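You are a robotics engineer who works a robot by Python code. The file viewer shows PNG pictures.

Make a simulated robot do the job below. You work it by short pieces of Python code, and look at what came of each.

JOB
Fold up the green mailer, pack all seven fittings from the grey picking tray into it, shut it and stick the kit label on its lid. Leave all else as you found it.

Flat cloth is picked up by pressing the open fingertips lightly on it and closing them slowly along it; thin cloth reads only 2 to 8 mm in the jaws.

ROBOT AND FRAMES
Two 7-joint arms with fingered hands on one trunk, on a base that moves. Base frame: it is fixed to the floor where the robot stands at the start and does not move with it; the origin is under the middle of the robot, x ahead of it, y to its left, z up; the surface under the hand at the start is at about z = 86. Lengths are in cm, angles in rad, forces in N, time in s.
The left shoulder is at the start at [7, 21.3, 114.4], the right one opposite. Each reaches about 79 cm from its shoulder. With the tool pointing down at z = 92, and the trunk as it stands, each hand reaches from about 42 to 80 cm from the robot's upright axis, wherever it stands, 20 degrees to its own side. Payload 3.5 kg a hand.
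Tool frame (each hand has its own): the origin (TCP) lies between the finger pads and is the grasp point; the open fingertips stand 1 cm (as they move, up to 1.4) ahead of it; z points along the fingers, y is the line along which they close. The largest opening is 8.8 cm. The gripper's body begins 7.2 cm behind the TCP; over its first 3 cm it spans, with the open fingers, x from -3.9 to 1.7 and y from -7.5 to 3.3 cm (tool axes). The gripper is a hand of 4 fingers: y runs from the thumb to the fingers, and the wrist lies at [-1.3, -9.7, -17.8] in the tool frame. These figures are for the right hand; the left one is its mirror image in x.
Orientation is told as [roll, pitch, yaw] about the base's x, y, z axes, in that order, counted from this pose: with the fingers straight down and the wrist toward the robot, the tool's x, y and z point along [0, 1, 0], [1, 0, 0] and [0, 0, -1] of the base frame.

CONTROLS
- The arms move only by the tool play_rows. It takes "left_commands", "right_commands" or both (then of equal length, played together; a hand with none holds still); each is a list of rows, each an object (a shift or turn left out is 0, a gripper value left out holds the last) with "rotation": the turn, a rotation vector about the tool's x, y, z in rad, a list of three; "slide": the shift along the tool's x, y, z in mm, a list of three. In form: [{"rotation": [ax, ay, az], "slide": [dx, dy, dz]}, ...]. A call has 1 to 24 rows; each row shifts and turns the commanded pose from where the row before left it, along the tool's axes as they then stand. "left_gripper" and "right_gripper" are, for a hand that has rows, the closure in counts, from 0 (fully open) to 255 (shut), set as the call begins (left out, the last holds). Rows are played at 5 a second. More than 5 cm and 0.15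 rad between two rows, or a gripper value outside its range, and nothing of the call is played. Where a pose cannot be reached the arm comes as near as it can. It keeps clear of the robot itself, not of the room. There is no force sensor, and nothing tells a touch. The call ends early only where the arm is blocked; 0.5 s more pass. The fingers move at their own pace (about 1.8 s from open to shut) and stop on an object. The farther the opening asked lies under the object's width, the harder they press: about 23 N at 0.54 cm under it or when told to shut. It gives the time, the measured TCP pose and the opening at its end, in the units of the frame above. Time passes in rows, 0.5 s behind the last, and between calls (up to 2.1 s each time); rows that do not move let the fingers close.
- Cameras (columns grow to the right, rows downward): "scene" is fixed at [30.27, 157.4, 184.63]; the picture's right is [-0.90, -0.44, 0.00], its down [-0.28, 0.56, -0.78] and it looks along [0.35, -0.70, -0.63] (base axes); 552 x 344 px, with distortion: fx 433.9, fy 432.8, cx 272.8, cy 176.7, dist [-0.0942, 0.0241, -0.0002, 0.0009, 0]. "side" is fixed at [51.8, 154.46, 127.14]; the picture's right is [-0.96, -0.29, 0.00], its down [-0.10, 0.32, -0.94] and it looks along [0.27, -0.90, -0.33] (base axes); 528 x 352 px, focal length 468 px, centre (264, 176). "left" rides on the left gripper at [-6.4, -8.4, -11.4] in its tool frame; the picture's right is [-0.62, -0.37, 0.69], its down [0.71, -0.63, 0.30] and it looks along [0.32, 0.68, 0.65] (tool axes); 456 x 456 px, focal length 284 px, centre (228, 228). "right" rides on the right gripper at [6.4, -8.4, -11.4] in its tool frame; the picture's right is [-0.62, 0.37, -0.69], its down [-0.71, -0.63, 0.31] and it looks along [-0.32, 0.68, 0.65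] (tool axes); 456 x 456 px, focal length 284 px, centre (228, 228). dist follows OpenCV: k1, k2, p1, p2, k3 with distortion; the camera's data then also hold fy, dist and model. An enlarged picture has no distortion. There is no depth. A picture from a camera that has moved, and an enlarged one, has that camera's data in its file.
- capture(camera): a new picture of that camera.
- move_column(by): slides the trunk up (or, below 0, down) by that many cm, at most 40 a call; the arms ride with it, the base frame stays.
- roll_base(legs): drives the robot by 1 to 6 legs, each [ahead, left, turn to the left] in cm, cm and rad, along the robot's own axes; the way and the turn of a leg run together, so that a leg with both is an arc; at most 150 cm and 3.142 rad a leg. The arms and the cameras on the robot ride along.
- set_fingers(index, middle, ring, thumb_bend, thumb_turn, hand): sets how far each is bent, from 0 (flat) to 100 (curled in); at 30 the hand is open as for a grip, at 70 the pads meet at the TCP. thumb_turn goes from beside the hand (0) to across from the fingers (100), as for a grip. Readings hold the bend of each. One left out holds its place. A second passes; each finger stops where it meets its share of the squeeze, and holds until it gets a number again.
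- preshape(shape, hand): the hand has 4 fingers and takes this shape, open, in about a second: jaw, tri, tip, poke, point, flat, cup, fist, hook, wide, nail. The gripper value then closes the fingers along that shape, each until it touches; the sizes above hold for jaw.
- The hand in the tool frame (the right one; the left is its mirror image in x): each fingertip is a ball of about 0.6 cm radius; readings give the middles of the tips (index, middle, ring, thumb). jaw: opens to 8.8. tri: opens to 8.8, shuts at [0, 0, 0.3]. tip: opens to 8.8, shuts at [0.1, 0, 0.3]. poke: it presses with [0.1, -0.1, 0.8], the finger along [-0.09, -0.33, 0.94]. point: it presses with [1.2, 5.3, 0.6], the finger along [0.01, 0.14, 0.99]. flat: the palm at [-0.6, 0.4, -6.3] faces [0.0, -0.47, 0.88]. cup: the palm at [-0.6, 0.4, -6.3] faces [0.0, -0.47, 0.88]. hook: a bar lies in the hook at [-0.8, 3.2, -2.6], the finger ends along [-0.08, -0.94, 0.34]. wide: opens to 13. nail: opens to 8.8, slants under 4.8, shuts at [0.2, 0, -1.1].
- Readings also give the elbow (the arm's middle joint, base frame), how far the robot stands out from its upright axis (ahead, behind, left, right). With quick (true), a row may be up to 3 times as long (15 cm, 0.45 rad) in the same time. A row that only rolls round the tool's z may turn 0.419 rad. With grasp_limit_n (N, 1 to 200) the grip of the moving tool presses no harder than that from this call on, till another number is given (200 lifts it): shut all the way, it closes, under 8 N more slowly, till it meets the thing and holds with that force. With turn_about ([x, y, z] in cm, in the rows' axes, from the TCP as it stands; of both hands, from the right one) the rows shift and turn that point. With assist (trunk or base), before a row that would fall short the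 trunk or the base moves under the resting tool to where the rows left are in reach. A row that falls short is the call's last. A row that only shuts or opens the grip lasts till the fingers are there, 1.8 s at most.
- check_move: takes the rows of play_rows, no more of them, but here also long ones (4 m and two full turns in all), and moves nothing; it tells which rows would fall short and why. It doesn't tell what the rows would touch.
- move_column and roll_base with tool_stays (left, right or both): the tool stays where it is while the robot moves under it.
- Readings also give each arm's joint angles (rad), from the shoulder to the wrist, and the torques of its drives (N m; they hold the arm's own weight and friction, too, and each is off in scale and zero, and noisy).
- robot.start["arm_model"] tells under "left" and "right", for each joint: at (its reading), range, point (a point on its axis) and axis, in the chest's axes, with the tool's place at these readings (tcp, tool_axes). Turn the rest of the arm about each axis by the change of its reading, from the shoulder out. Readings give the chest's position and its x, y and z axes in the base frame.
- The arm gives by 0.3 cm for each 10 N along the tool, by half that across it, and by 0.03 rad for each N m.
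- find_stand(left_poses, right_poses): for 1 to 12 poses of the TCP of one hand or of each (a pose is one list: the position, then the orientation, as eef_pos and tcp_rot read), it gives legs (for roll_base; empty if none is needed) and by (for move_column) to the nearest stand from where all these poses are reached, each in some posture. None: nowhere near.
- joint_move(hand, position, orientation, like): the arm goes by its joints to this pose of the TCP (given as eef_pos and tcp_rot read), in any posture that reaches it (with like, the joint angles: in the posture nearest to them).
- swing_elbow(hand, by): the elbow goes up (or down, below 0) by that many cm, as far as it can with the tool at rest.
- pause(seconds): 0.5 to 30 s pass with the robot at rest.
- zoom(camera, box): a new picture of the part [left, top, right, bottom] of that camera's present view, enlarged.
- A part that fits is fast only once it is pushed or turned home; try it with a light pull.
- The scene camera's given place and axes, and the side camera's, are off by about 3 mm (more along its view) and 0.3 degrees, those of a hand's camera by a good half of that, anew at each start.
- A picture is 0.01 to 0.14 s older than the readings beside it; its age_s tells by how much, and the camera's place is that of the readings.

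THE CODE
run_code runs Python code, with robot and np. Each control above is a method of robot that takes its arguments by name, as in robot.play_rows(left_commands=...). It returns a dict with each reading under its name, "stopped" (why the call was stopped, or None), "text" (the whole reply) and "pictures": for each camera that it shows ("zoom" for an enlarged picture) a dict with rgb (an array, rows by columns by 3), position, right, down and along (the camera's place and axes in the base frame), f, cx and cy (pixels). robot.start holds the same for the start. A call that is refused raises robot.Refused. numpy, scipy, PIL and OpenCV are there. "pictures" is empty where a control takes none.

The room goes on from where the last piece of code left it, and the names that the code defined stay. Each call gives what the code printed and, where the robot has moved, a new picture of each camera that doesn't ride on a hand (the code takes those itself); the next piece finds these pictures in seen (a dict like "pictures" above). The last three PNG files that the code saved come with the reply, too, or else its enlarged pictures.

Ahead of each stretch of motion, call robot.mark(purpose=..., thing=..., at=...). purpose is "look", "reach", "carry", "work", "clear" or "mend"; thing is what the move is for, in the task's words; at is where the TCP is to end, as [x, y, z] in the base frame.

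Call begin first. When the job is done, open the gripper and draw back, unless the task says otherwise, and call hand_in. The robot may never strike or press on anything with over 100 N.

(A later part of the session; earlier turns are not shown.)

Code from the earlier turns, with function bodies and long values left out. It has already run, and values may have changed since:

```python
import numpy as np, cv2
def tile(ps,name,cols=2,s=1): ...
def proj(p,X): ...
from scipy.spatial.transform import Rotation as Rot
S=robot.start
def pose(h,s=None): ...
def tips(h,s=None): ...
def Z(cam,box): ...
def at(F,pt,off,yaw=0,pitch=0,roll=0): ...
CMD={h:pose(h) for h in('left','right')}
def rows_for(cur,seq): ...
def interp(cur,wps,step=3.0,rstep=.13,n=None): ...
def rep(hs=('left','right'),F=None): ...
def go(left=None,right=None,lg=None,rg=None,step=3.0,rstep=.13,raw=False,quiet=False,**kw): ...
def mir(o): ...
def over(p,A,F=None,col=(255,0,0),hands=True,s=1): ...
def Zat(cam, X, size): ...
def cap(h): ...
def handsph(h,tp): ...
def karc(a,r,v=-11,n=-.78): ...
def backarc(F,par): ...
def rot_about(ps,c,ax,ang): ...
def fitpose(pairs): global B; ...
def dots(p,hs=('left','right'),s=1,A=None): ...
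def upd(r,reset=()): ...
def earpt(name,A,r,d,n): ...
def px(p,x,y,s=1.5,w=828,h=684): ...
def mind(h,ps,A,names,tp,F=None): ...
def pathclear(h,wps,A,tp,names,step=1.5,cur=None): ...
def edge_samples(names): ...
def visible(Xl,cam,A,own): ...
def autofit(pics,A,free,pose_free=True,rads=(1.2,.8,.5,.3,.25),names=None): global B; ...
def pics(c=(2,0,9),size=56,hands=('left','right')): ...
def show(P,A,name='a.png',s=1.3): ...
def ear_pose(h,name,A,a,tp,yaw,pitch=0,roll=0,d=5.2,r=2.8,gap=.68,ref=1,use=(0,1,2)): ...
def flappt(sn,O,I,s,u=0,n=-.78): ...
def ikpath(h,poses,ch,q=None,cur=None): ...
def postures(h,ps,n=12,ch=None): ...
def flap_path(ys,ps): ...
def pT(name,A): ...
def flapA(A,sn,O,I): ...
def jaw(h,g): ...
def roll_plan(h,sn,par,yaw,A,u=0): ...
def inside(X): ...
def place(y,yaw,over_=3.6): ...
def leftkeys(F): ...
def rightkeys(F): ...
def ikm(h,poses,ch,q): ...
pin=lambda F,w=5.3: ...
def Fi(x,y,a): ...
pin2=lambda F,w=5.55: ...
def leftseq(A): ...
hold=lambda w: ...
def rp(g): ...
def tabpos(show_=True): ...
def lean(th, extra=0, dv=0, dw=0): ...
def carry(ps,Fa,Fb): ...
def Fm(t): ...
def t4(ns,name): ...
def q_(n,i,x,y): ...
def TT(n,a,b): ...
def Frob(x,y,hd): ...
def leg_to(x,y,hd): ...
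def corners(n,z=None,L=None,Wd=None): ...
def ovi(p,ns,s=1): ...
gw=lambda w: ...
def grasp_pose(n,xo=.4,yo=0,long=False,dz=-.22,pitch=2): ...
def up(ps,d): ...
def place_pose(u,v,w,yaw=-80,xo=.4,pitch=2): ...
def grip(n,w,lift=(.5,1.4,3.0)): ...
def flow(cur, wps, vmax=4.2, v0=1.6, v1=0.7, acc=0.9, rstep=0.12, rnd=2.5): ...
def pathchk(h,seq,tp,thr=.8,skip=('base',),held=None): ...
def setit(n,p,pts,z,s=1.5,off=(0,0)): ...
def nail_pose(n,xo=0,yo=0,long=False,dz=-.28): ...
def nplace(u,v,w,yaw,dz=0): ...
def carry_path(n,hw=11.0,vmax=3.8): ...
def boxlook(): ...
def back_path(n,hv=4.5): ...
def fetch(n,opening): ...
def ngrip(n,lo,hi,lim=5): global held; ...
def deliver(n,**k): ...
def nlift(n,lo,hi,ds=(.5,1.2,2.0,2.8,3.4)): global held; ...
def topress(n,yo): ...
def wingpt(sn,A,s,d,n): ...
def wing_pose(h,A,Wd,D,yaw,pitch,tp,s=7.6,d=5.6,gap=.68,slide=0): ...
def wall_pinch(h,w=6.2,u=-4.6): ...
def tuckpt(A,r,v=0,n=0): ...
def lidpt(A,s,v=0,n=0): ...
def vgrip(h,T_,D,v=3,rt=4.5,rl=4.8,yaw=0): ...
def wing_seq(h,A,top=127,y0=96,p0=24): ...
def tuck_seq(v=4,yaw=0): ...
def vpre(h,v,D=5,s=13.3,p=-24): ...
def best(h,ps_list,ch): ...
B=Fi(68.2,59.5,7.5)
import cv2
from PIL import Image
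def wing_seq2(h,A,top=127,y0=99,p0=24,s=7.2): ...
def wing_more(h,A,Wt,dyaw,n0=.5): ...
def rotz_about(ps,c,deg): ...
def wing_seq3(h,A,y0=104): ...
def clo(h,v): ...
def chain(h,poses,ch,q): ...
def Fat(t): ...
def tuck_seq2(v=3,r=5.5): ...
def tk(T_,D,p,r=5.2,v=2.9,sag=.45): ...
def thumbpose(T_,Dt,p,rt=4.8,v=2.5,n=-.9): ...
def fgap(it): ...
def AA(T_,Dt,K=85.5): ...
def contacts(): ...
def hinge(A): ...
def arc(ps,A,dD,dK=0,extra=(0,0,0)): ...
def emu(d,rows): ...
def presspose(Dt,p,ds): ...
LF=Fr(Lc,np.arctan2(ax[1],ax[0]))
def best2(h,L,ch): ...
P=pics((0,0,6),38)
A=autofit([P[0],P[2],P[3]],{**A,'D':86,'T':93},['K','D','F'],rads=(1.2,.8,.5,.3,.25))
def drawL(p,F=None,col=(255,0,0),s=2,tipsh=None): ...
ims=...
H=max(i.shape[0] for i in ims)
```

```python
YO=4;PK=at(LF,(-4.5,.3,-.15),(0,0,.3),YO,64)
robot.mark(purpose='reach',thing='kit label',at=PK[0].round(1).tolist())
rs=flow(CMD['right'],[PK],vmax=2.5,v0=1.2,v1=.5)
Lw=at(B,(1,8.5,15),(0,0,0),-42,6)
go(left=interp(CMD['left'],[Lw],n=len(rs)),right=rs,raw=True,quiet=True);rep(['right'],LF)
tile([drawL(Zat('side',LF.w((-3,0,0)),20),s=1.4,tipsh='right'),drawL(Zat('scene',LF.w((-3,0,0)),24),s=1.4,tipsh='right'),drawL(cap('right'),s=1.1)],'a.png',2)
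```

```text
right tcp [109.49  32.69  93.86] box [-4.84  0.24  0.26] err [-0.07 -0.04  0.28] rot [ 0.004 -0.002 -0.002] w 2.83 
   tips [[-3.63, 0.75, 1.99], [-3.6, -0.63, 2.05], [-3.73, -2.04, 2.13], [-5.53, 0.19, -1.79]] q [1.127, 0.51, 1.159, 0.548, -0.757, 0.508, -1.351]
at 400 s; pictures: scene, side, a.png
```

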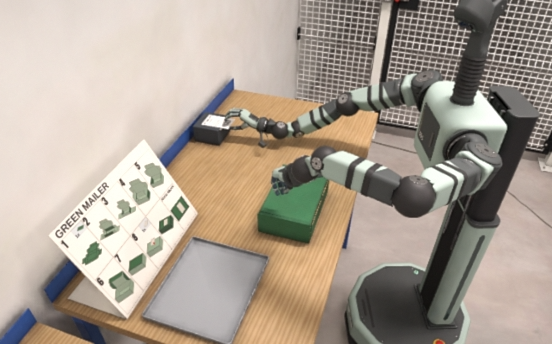

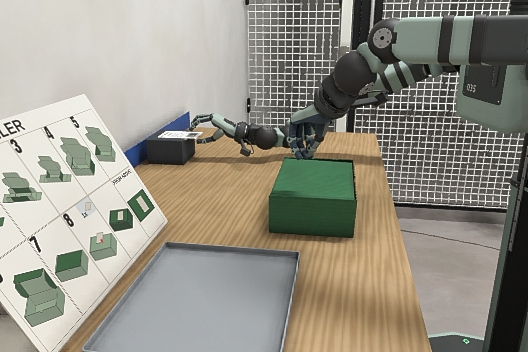

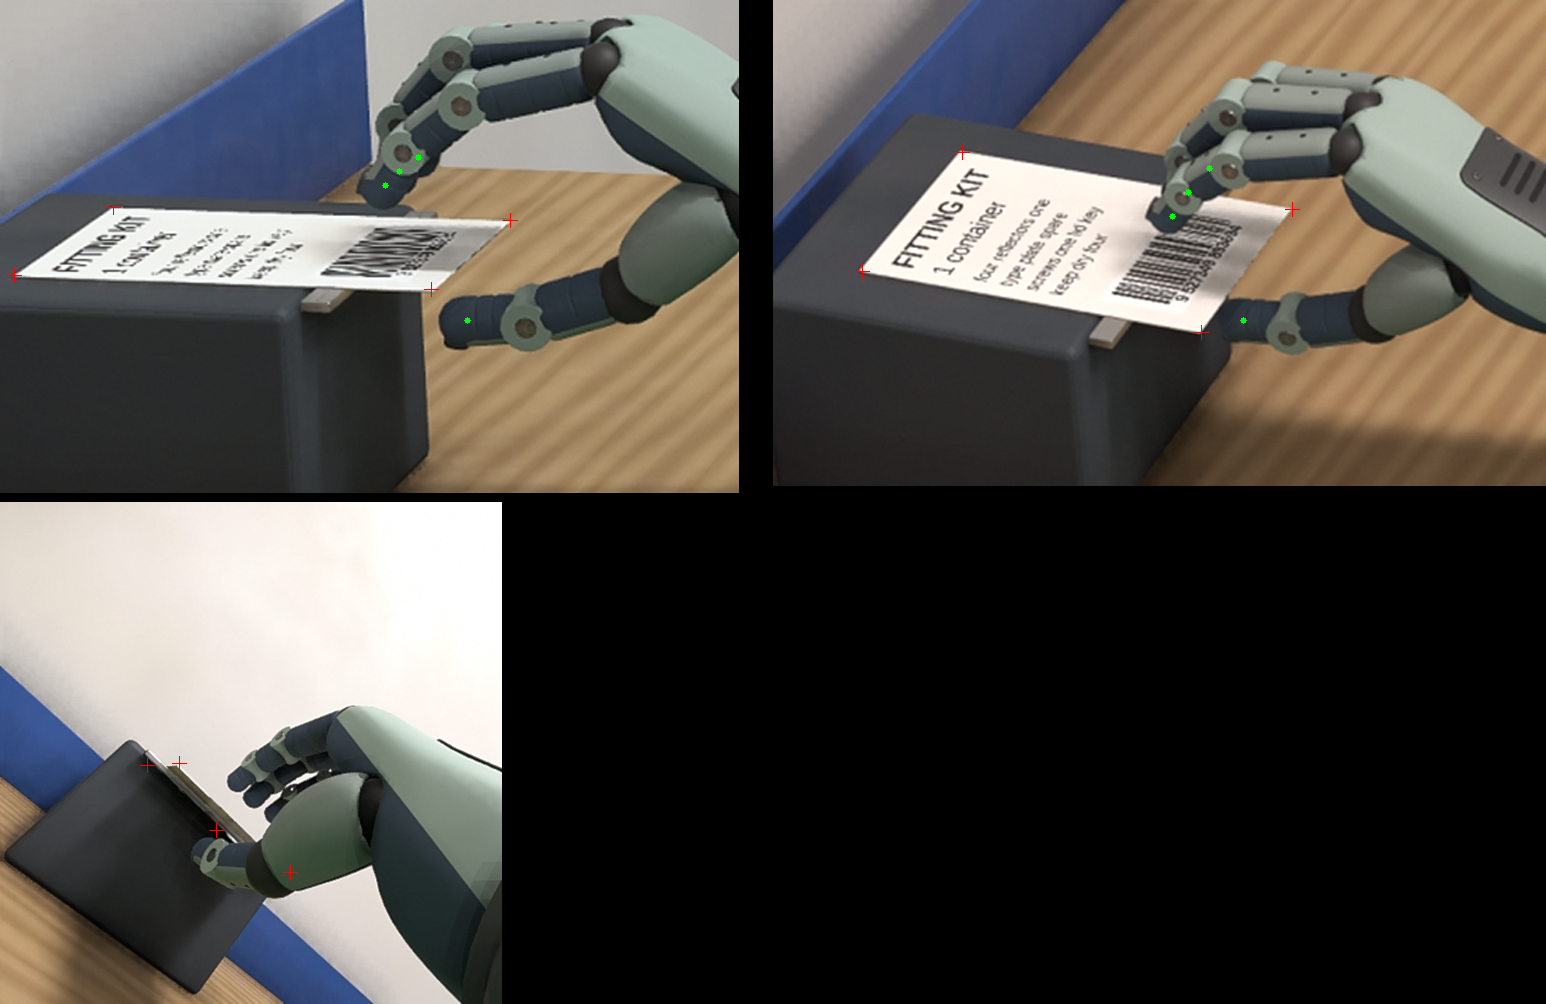

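```python
PK2=(CMD['right'][0]+LF.R@np.array([.15,0,-.08]),CMD['right'][1])
go(right=[PK2]*5,rg=255,raw=True,quiet=True,grasp_limit_n=10);rep(['right'],LF)
tile([drawL(Zat('side',LF.w((-1,0,0)),20),s=1.4,tipsh='right'),drawL(Zat('scene',LF.w((-1,0,0)),24),s=1.4,tipsh='right'),drawL(cap('right'),s=1.1)],'a.png',2)
```

```text
right tcp [109.8   32.7   93.85] box [-4.53  0.2   0.25] err [ 0.09 -0.08  0.35] rot [ 0.005 -0.003 -0.001] w 0.0 
   tips [[-3.97, 0.72, 0.5], [-3.97, -0.66, 0.75], [-4.15, -2.16, 0.69], [-4.56, 0.26, -0.43]] q [1.121, 0.496, 1.159, 0.515, -0.752, 0.497, -1.335]
at 402 s; pictures: scene, side, a.png
```

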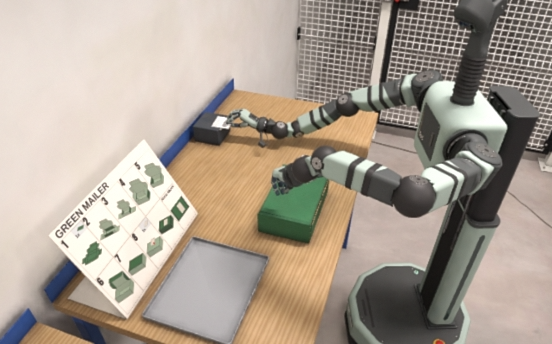

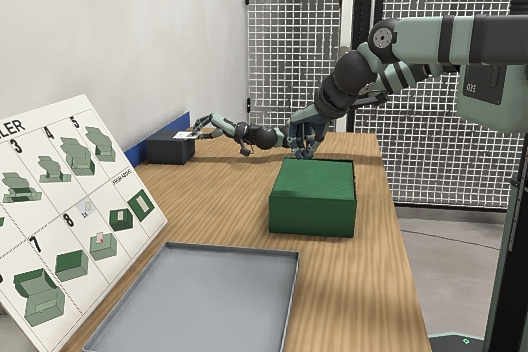

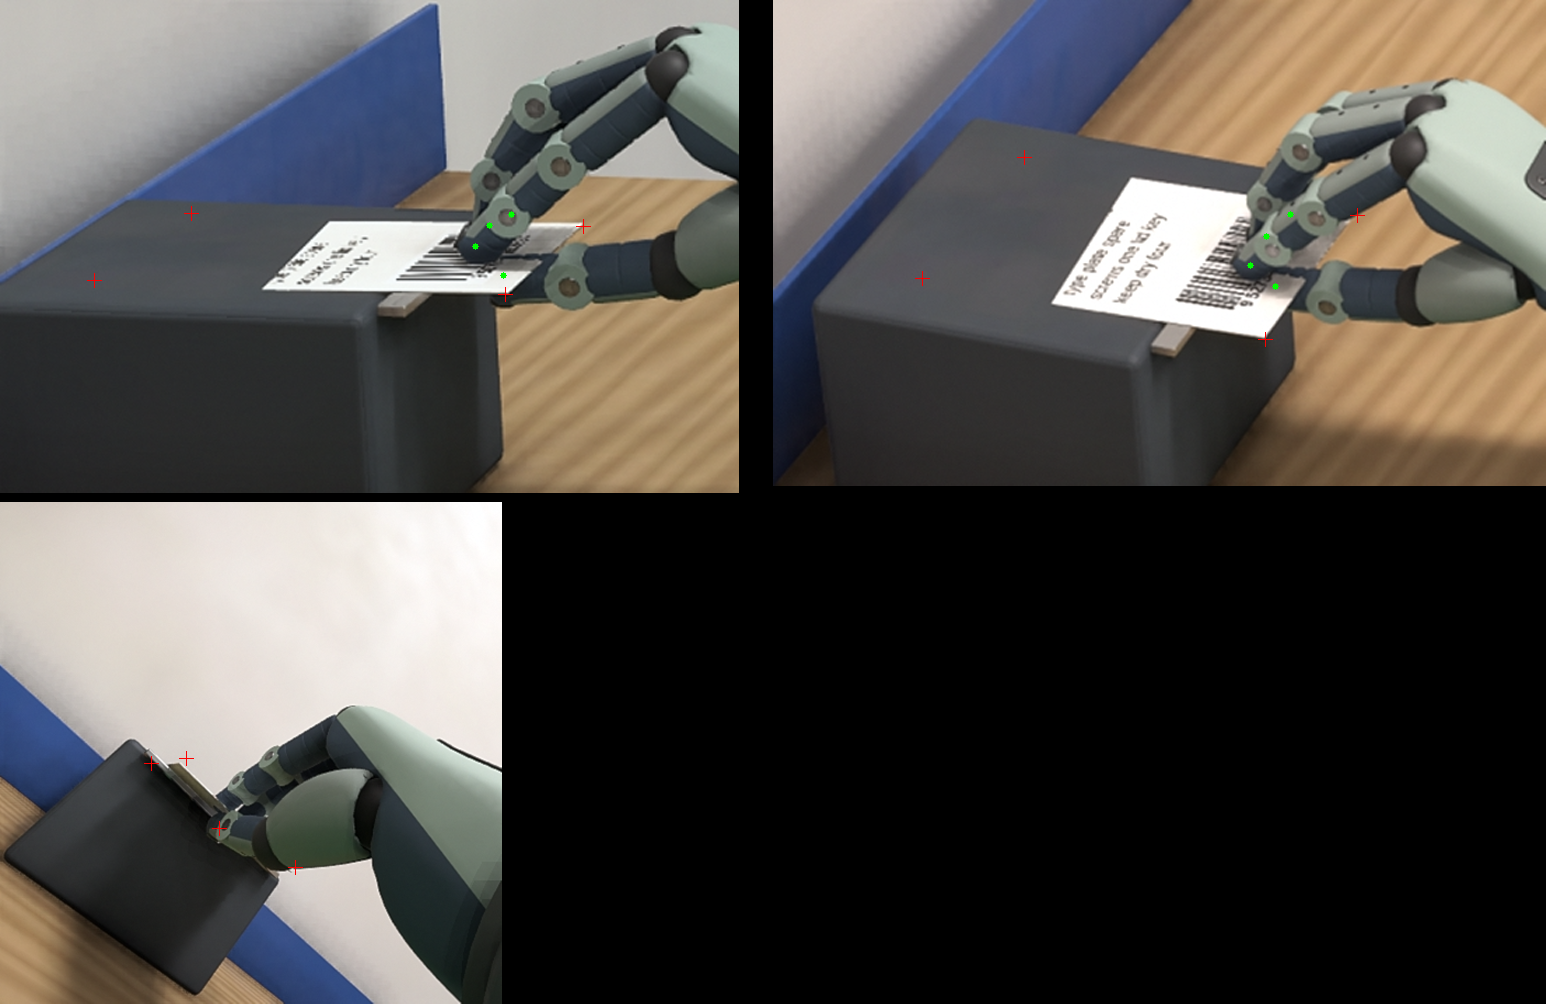

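```python
def mv(ps,d,F=None): return (ps[0]+(F or LF).R@np.array(d,float),ps[1])
robot.mark(purpose='carry',thing='kit label',at=B.w((-4.8,0,10.3)).round(1).tolist())
c=CMD['right'];go(right=[mv(c,d) for d in [(0,0,.5),(-.1,0,1.2),(-.3,0,2.1),(-.7,0,3.2),(-1.4,0,4.4),(-2.3,0,5.5),(-3.2,0,6.4),(-3.8,0,7)]],raw=True,quiet=True);rep(['right'],LF)
tile([drawL(Zat('side',LF.w((-3,0,3)),26),s=1.4,tipsh='right'),drawL(Zat('scene',LF.w((-3,0,3)),28),s=1.4,tipsh='right'),drawL(cap('right'),s=1.1)],'a.png',2)
```

```text
right tcp [105.94  31.89 100.75] box [-8.47 -0.04  7.15] err [-0.05 -0.32  0.25] rot [ 0.003  0.    -0.006] w 0.0 
   tips [[-7.99, 0.41, 7.33], [-7.98, -0.9, 7.4], [-8.27, -2.41, 7.48], [-8.41, 0.09, 6.75]] q [1.335, 0.812, 1.138, 1.197, -0.831, 0.691, -1.658]
at 404 s; pictures: scene, side, a.png
```

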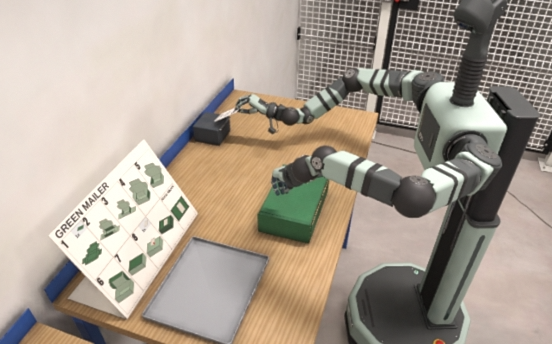

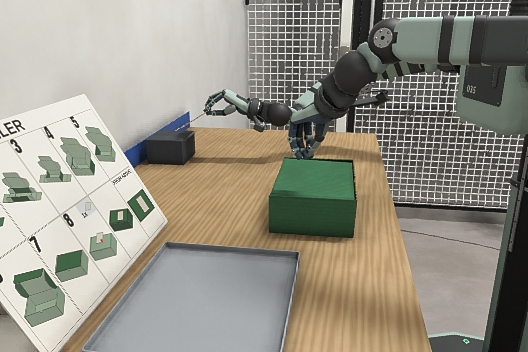

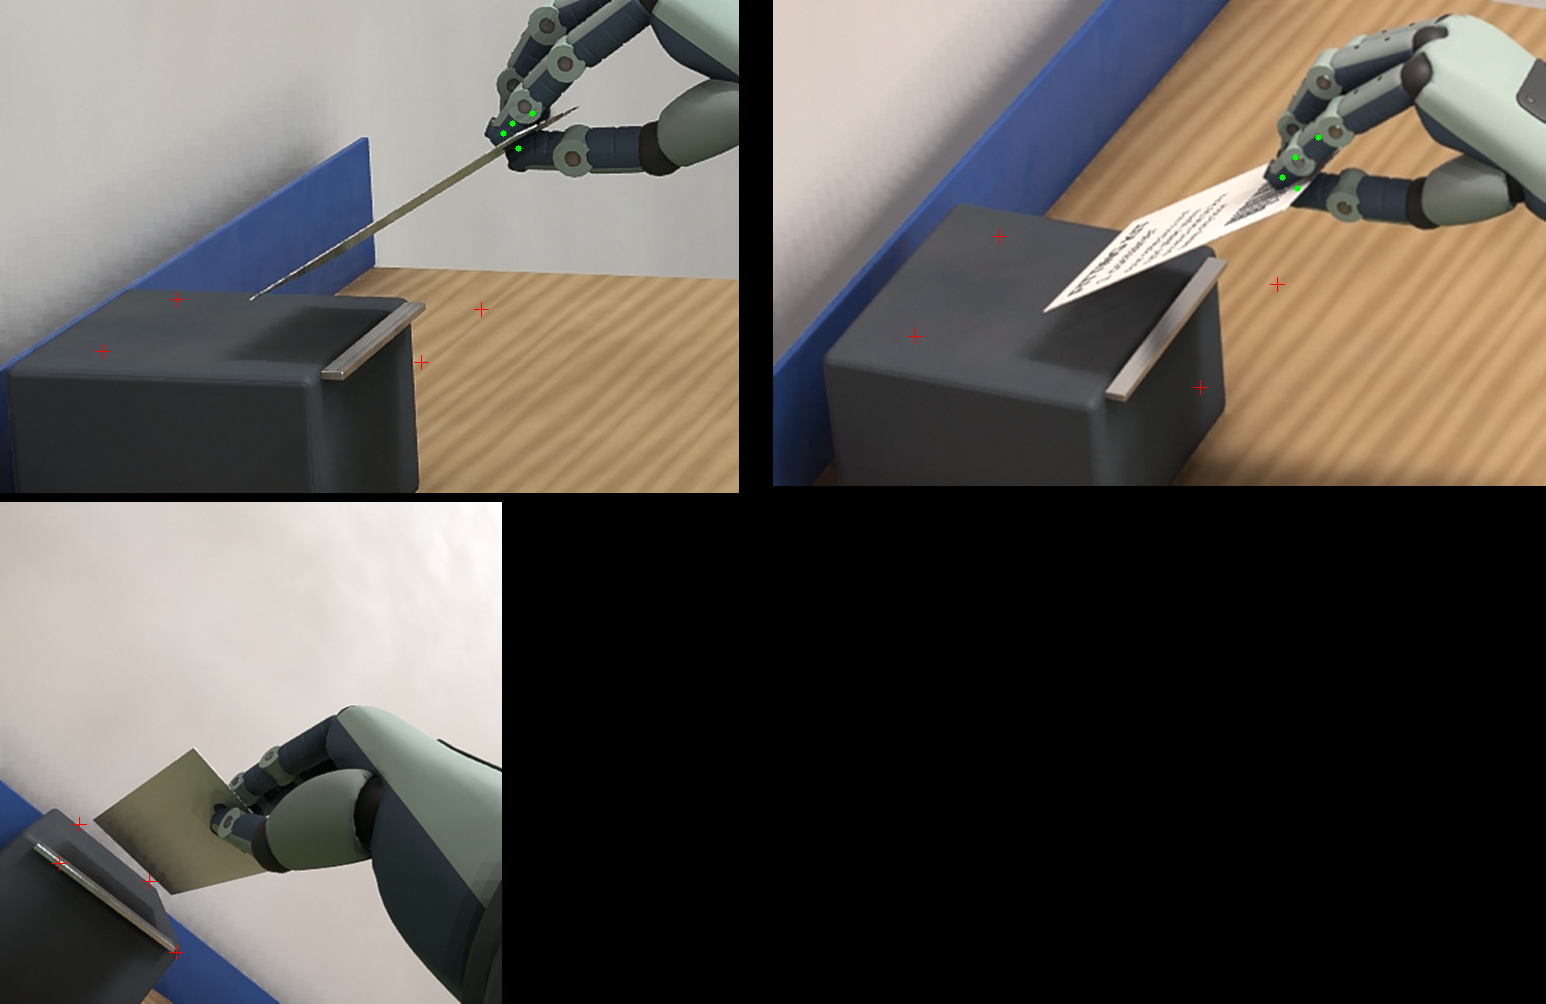

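```python
x0,y0,h0=S['robot x, y, heading'];F0=Frob(x0,y0,h0);ST=(7.5,65.,-.02);F1=Frob(*ST)
def layp(th,p=62,dz=0,du=0): return at(B,(5.7-10*np.cos(np.radians(th))+du,0,8.0+10*np.sin(np.radians(th))+dz),(0,0,.3),YO,p)
pre=layp(29,64,4);c1=carry(pre,F1,F0)
rs=flow(CMD['right'],[mv(CMD['right'],(-6,1,3)),c1],vmax=4,v0=1.4,v1=1.0,rstep=.1);print(len(rs))
rest=[carry(p,F1,F0) for p in [layp(29,64),layp(18),layp(9),layp(9,62,.3,-4),layp(9,55,4,-9)]]
print(robot.check_move(right_commands=rows_for(CMD['right'],rs+rest))['text'][:300])
lp=[carry(at(B,(u,0,w),(0,0,0),-75,5),F1,F0) for u,w in [(4.5,12),(4.5,9),(-3,9)]]
print(robot.check_move(left_commands=rows_for(CMD['left'],lp))['text'][:200])
lg=leg_to(*ST);print(lg)
for t in np.linspace(0,1,5): print(B.l(carry(CMD['left'],F0,Fat(t))[0]).round(1),B.l(carry(c1,F0,Fat(t))[0]).round(1))
def handgap(pl,pr,tl_,tr_):
    a,ra,na=handsph('left',tl_);b,rb,nb=handsph('right',tr_);a=pl[0]+a@pl[1].T;b=pr[0]+b@pr[1].T;d=np.linalg.norm(a[:,None]-b[None],axis=2)-ra[:,None]-rb[None];i,j=np.unravel_index(d.argmin(),d.shape);return round(d.min(),1),na[i],nb[j]
print([handgap(CMD['left'],p,jaw('left',255),jaw('right',255)) for p in rs[-4:]])
```

```text
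13
every row is in reach
right fingertips at the last pose, as now bent (base frame): [[70.2, 49.7, 100.2], [71.1, 48.5, 100.3], [71.7, 47.2, 100.4], [70.0, 49.0, 99.7]]
every row is in reach
left fingertips at the last pose, as now bent (base frame): [[78.2, 54.9, 95.2], [79.1, 55.7, 95.3], [80.3, 56.8, 95.5], [78.8, 55.1, 95.5]]
[-9.138889863418333, 35.645804923258716, -0.48400000000000004]
[ 1.   8.5 15. ] [ 8.4 -6.3 17. ]
[-0.4 10.3 15. ] [ 5.2 -5.3 17. ]
[-1.5 12.3 15. ] [ 2.2 -3.9 17. ]
[-2.4 14.4 15. ] [-0.7 -2.1 17. ]
[-3.  16.5 15. ] [-3.3 -0.  17. ]
[(np.float64(17.4), 'idx1', 'cam'), (np.float64(15.6), 'idx1', 'idx2'), (np.float64(13.9), 'idx1', 'idx2'), (np.float64(12.8), 'idx1', 'idx2')]
at 404 s; pictures: scene, side
```

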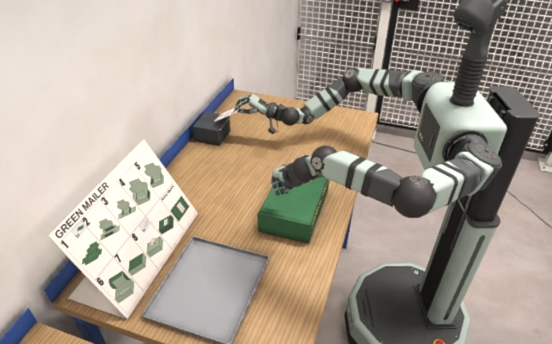

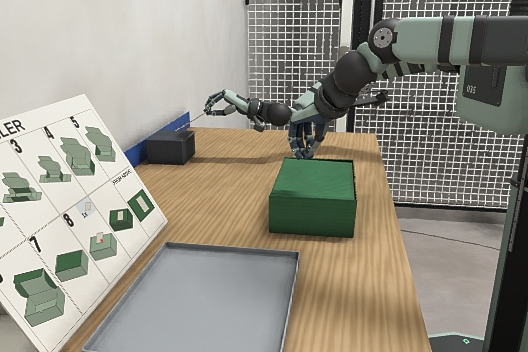

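```python
go(right=rs,raw=True,quiet=True)
r=upd(robot.roll_base(legs=[leg_to(*ST)]),reset=('left','right'));print(r['stopped'],S['robot x, y, heading']);rep()
P=pics((0,0,9),38);tile(P,'a.png',2,1.3)
```

```text
None [7.38, 64.95, -0.011]
left tcp [ 63.64  76.46 101.32] box [-3.21 17.14 15.04] err [0. 0. 0.] rot [0. 0. 0.] w 0.0 
   tips [[-3.79, 17.19, 14.84], [-2.58, 17.39, 14.84], [-0.98, 17.69, 15.05], [-3.19, 17.02, 15.06]] q [1.854, 0.759, 1.333, 1.587, 0.754, -0.323, -1.613]
right tcp [ 65.66  59.99 103.57] box [-3.44  0.55 17.29] err [0. 0. 0.] rot [0. 0. 0.] w 0.0 
   tips [[-3.08, 1.05, 17.41], [-2.93, -0.33, 17.49], [-3.09, -1.77, 17.57], [-3.47, 0.72, 16.76]] q [1.183, 0.536, 1.241, 1.906, -1.326, 0.749, -2.564]
at 410 s; pictures: scene, side, a.png
```

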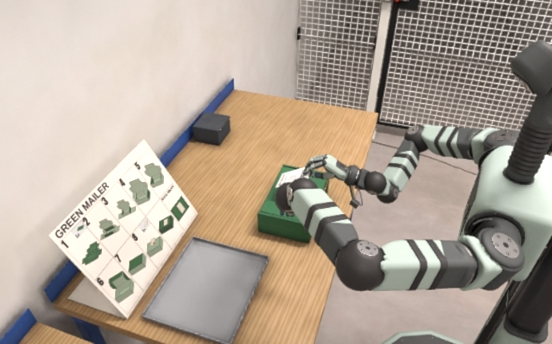

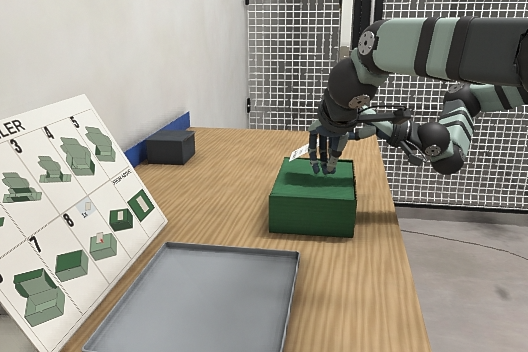

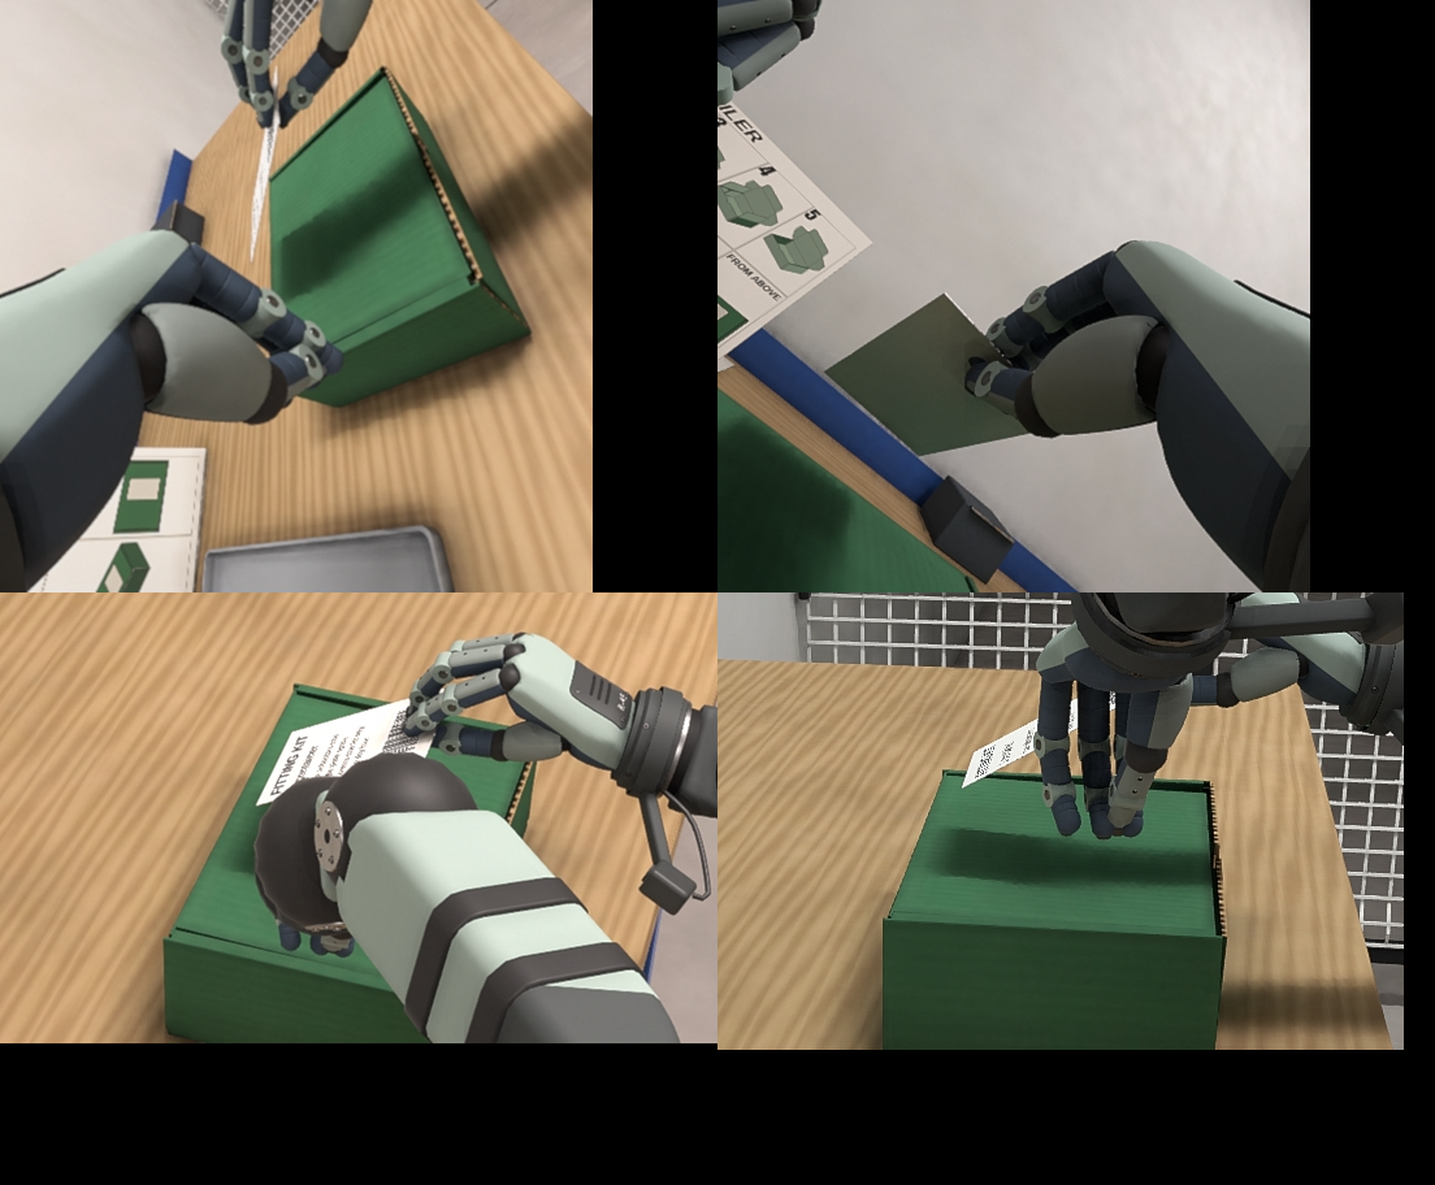

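```python
from scipy.optimize import least_squares
LC=np.array([[5.7,3.8,0],[5.7,-3.8,0],[-5.7,-3.8,0],[-5.7,3.8,0.]])
def pk(k,x,y):
    ox=[0,717.6,0,717.6][k];oy=[0,0,592.8,592.8][k];return np.array([(x-ox)/1.3,(y-oy)/1.3])
obs=[(0,0,pk(0,252,262)),(0,2,pk(0,277,66)),(1,0,pk(1,824,372)),(1,1,pk(1,920,456)),(1,3,pk(1,945,293)),(2,0,pk(2,256,806)),(2,1,pk(2,295,729)),(3,0,pk(3,962,788)),(3,1,pk(3,976,752))]
def labw(x): return B.w(x[:3]+LC@Rot.from_euler('xyz',x[3:],degrees=True).as_matrix().T)
def fitlab(P,obs,x0):
    def rs(x):
        X=labw(x);return np.concatenate([(proj(P[k],X[c][None])[0]-uv)*((X[c]-P[k]['position'])@P[k]['along'])/P[k]['f'] for k,c,uv in obs])
    s=least_squares(rs,x0);print('label',s.x.round(2),'res',s.fun.round(2));return s.x
xl=fitlab(P,obs,np.array([.5,.5,15,0,29,0.]))
print(B.l(labw(xl)).round(2).tolist())
A=autofit([P[0],P[2],P[3]],{**A,'D':90,'T':89},['K','D','F'],rads=(.6,.5,.3,.25))
def drawX(p,X,s=1.3,img=None):
    im=(img if img is not None else p['rgb']).copy();q=proj(p,X);cv2.polylines(im,[(q*16-8).astype(np.int32)],True,(0,120,255),1,cv2.LINE_AA,4);return im
tile([drawX(p,labw(xl),img=np.asarray(over(p,A))) for p in P],'a.png',2,1.5)
```

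```text
label [ 0.39  0.45 14.86  0.73 30.33  0.98] res [ 0.12  0.1   0.08  0.19  0.27 -0.04  0.3  -0.09  0.09 -0.14  0.12  0.
 -0.04  0.17 -0.    0.18 -0.07  0.05]
[[5.27, 4.33, 12.03], [5.35, -3.27, 11.94], [-4.49, -3.43, 17.7], [-4.57, 4.17, 17.79]]
pose [-0.08  0.04  0.  ] [69.06 59.94 86.28] 7.79 {'K': np.float64(90.9), 'D': np.float64(89.7), 'F': np.float64(89.6)} n 1004 med 0.4
at 410 s; pictures: a.png
```

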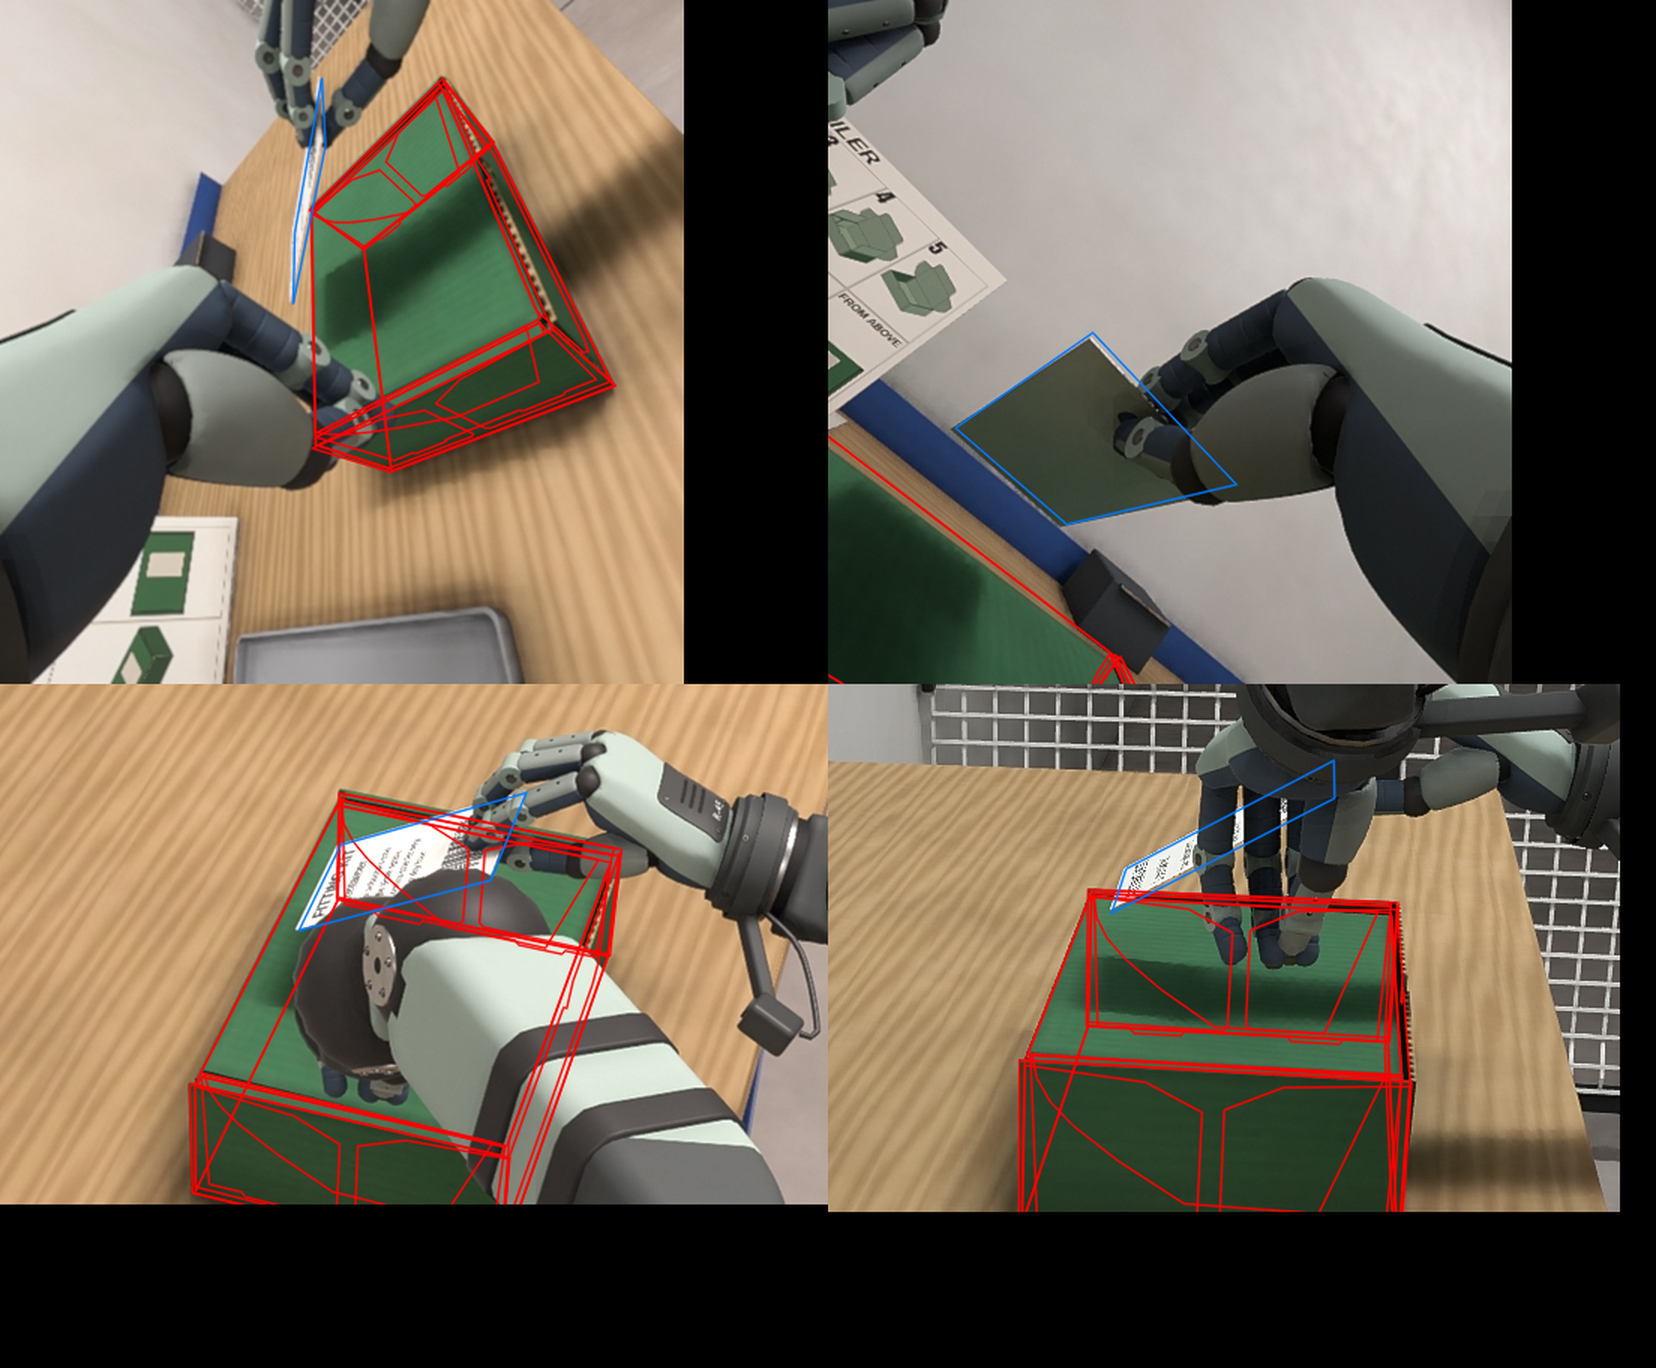

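```python
Xw=B.w(np.array([[5.27,4.33,12.03],[5.35,-3.27,11.94],[-4.49,-3.43,17.7],[-4.57,4.17,17.79]])+[.08,-.04,0])
pr,Rr=pose('right');LH=(Xw-pr)@Rr   # label corners in the hand
fe=B.l(Xw[:2].mean(0));print(fe)
tg=np.array([5.75,-.1,8.05])
Ra=rotz_about(CMD['right'],fe,-.6);Ra=(Ra[0]+B.R@(tg+[0,0,.55]-fe),Ra[1])
tl=jaw('left',255);PIN=at(B,(4.2,.3,8.8),tl[1],-70,3,-10);Lp=mv(PIN,(0,5,4.5),B)
print(handgap(PIN,layp(9),tl,jaw('right',255)),handgap(Lp,Ra,tl,jaw('right',255)))
robot.mark(purpose='carry',thing='kit label',at=layp(9)[0].round(1).tolist())
ls=flow(CMD['left'],[Lp],vmax=3,v0=1.4,v1=1.);n=len(ls)
rs=[(CMD['right'][0]+(Ra[0]-CMD['right'][0])*np.sin(np.pi/2*(i+1)/n),Ra[1]) for i in range(n)]
go(left=ls,right=rs,raw=True)
pr,Rr=pose('right');Xw=pr+LH@Rr.T;print(B.l(Xw).round(2).tolist())
P=pics((2,0,9),30);tgt=B.w(np.c_[LC[:,:2]+[.05,-.1],[8.05,8.05,7.9,7.9]])
tile([drawX(p,tgt,img=drawX(p,Xw)) for p in P],'a.png',2,1.5)
```

```text
[ 5.39   0.49  11.985]
(np.float64(5.7), 'idxT', 'midT') (np.float64(5.7), 'idx2', 'idxT')
left tcp [71.43 65.88 99.97] box [ 3.15  5.56 13.69] err [-0.05 -0.03 -0.03] rot [0.    0.001 0.002] w 0.0 
   tips [[2.55, 5.62, 13.6], [3.74, 5.8, 13.37], [5.35, 6.08, 13.3], [3.18, 5.45, 13.71]] q [1.766, 0.11, 1.159, 0.668, 0.717, -0.794, -1.581]
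right tcp [ 66.26  59.24 100.1 ] box [-2.87 -0.31 13.82] err [ 0.13 -0.33 -0.09] rot [0.001 0.002 0.   ] w 0.0 
   tips [[-2.38, 0.34, 14.03], [-2.36, -1.2, 14.01], [-2.63, -2.58, 14.14], [-2.9, -0.16, 13.44]] q [1.087, 0.529, 1.272, 1.812, -1.297, 0.663, -2.52]
[[5.87, 3.38, 8.54], [5.87, -4.22, 8.45], [-3.96, -4.28, 14.23], [-3.96, 3.32, 14.32]]
at 412 s; pictures: scene, side, a.png
```

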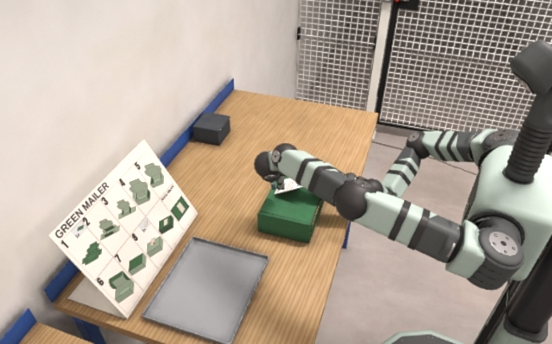

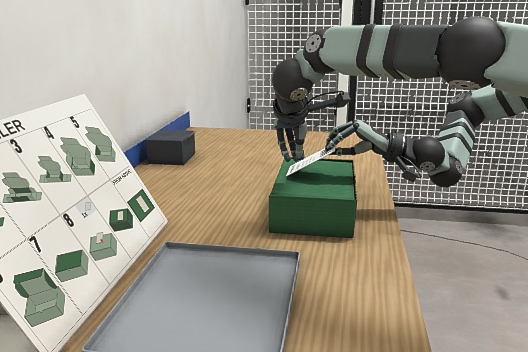

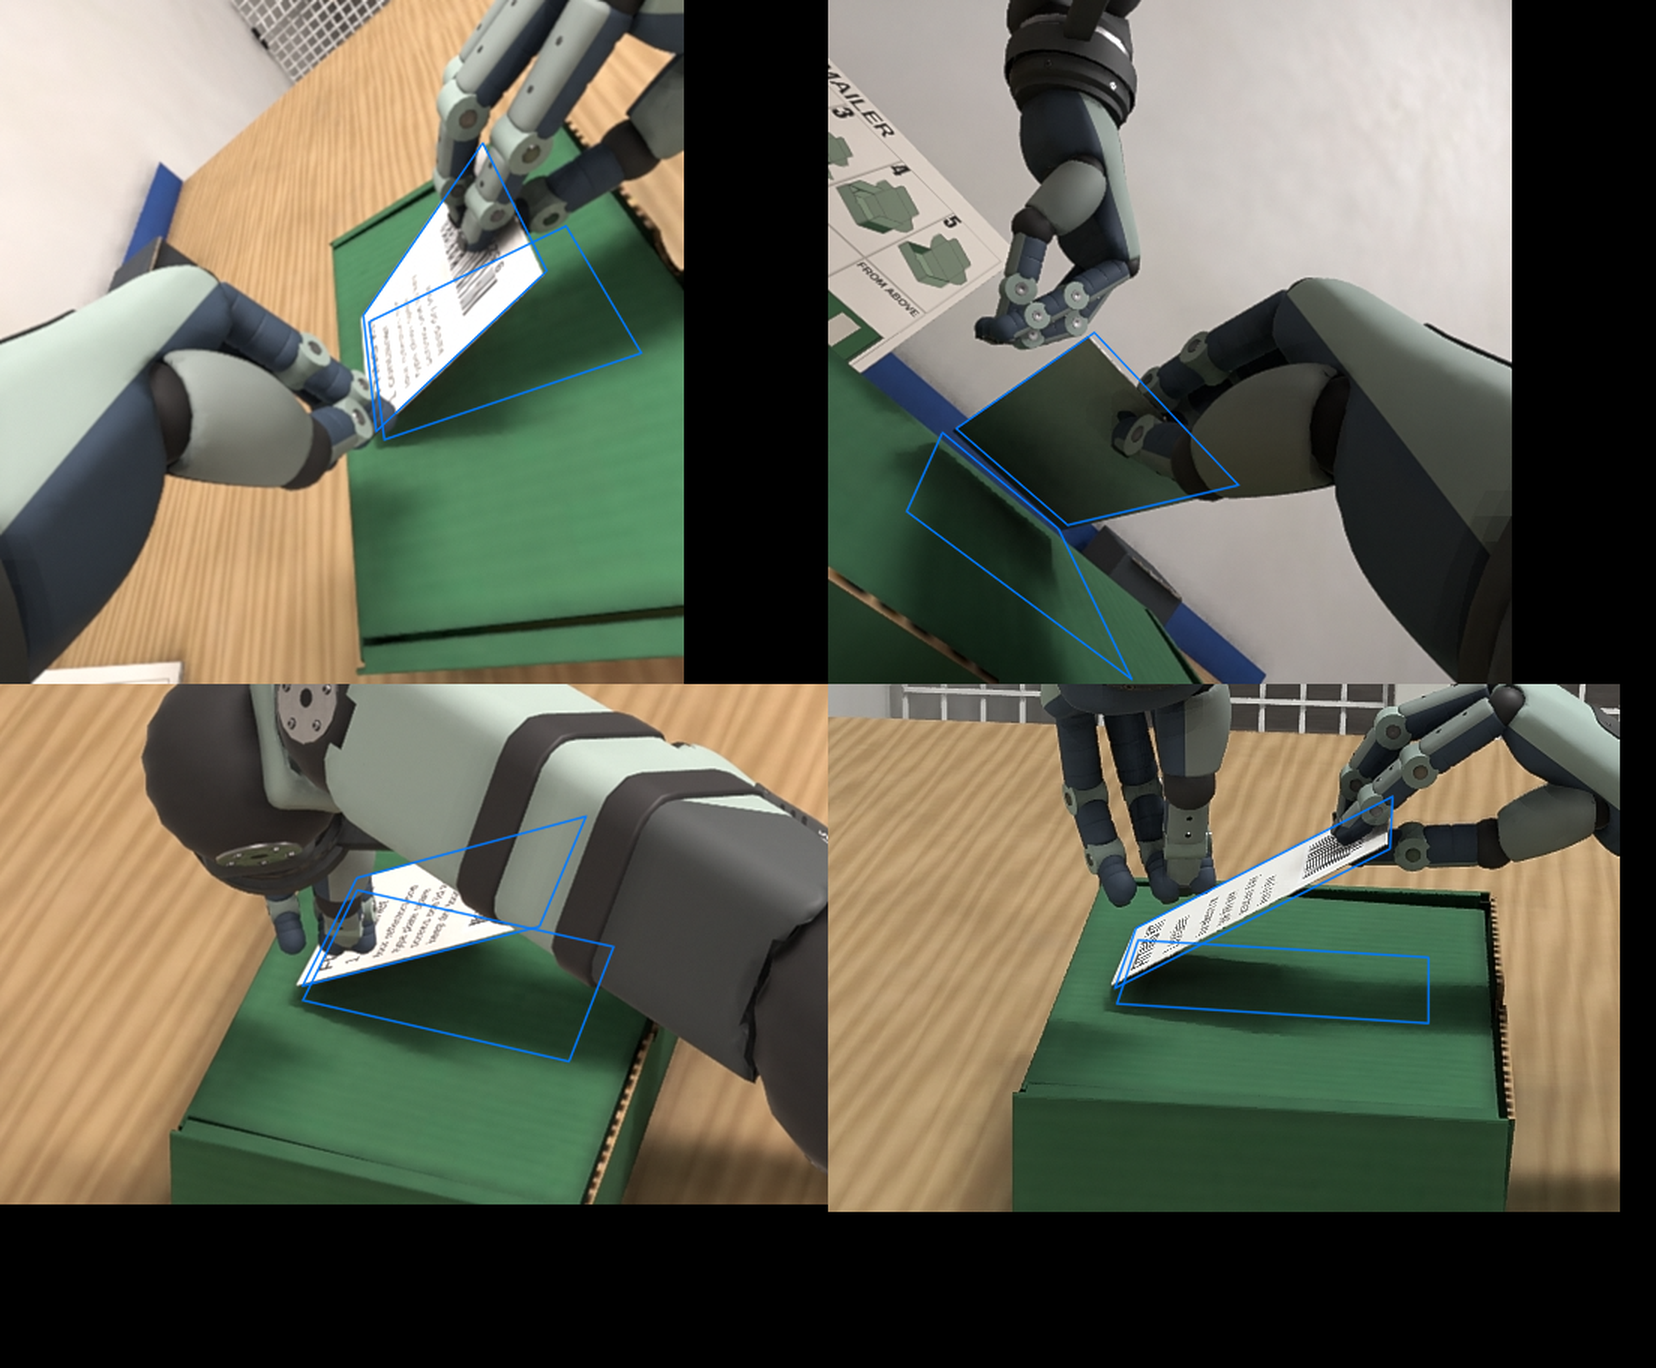

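```python
c=CMD['right'];p0=np.array([-2.65,-.35,13.73]);rs=[]
for th in (30.3,27,22.5,18,14,11.5,10.2):
    t_=np.radians(th);pn=np.array([5.72-10.0*np.cos(t_),-.08,8.07+10*np.sin(t_)+(.15 if th>30 else 0)]);rs.append(mv(c,pn-p0+[.08,0,0],B))
rs=[mv(c,(-.12,.27,-.1),B)]+rs
go(right=rs,raw=True)
P=pics((1,0,9),28);tile([drawX(p,tgt) for p in P],'a.png',2,1.5)
```

```text
right tcp [64.69 59.41 96.3 ] box [-4.4   0.07 10.02] err [-0.01 -0.21  0.  ] rot [0.001 0.001 0.002] w 0.0 
   tips [[-4.04, 0.52, 10.14], [-3.9, -0.82, 10.21], [-4.16, -2.2, 10.34], [-4.42, 0.24, 9.51]] q [0.911, 0.515, 1.368, 1.768, -1.29, 0.531, -2.576]
at 414 s; pictures: scene, side, a.png
```

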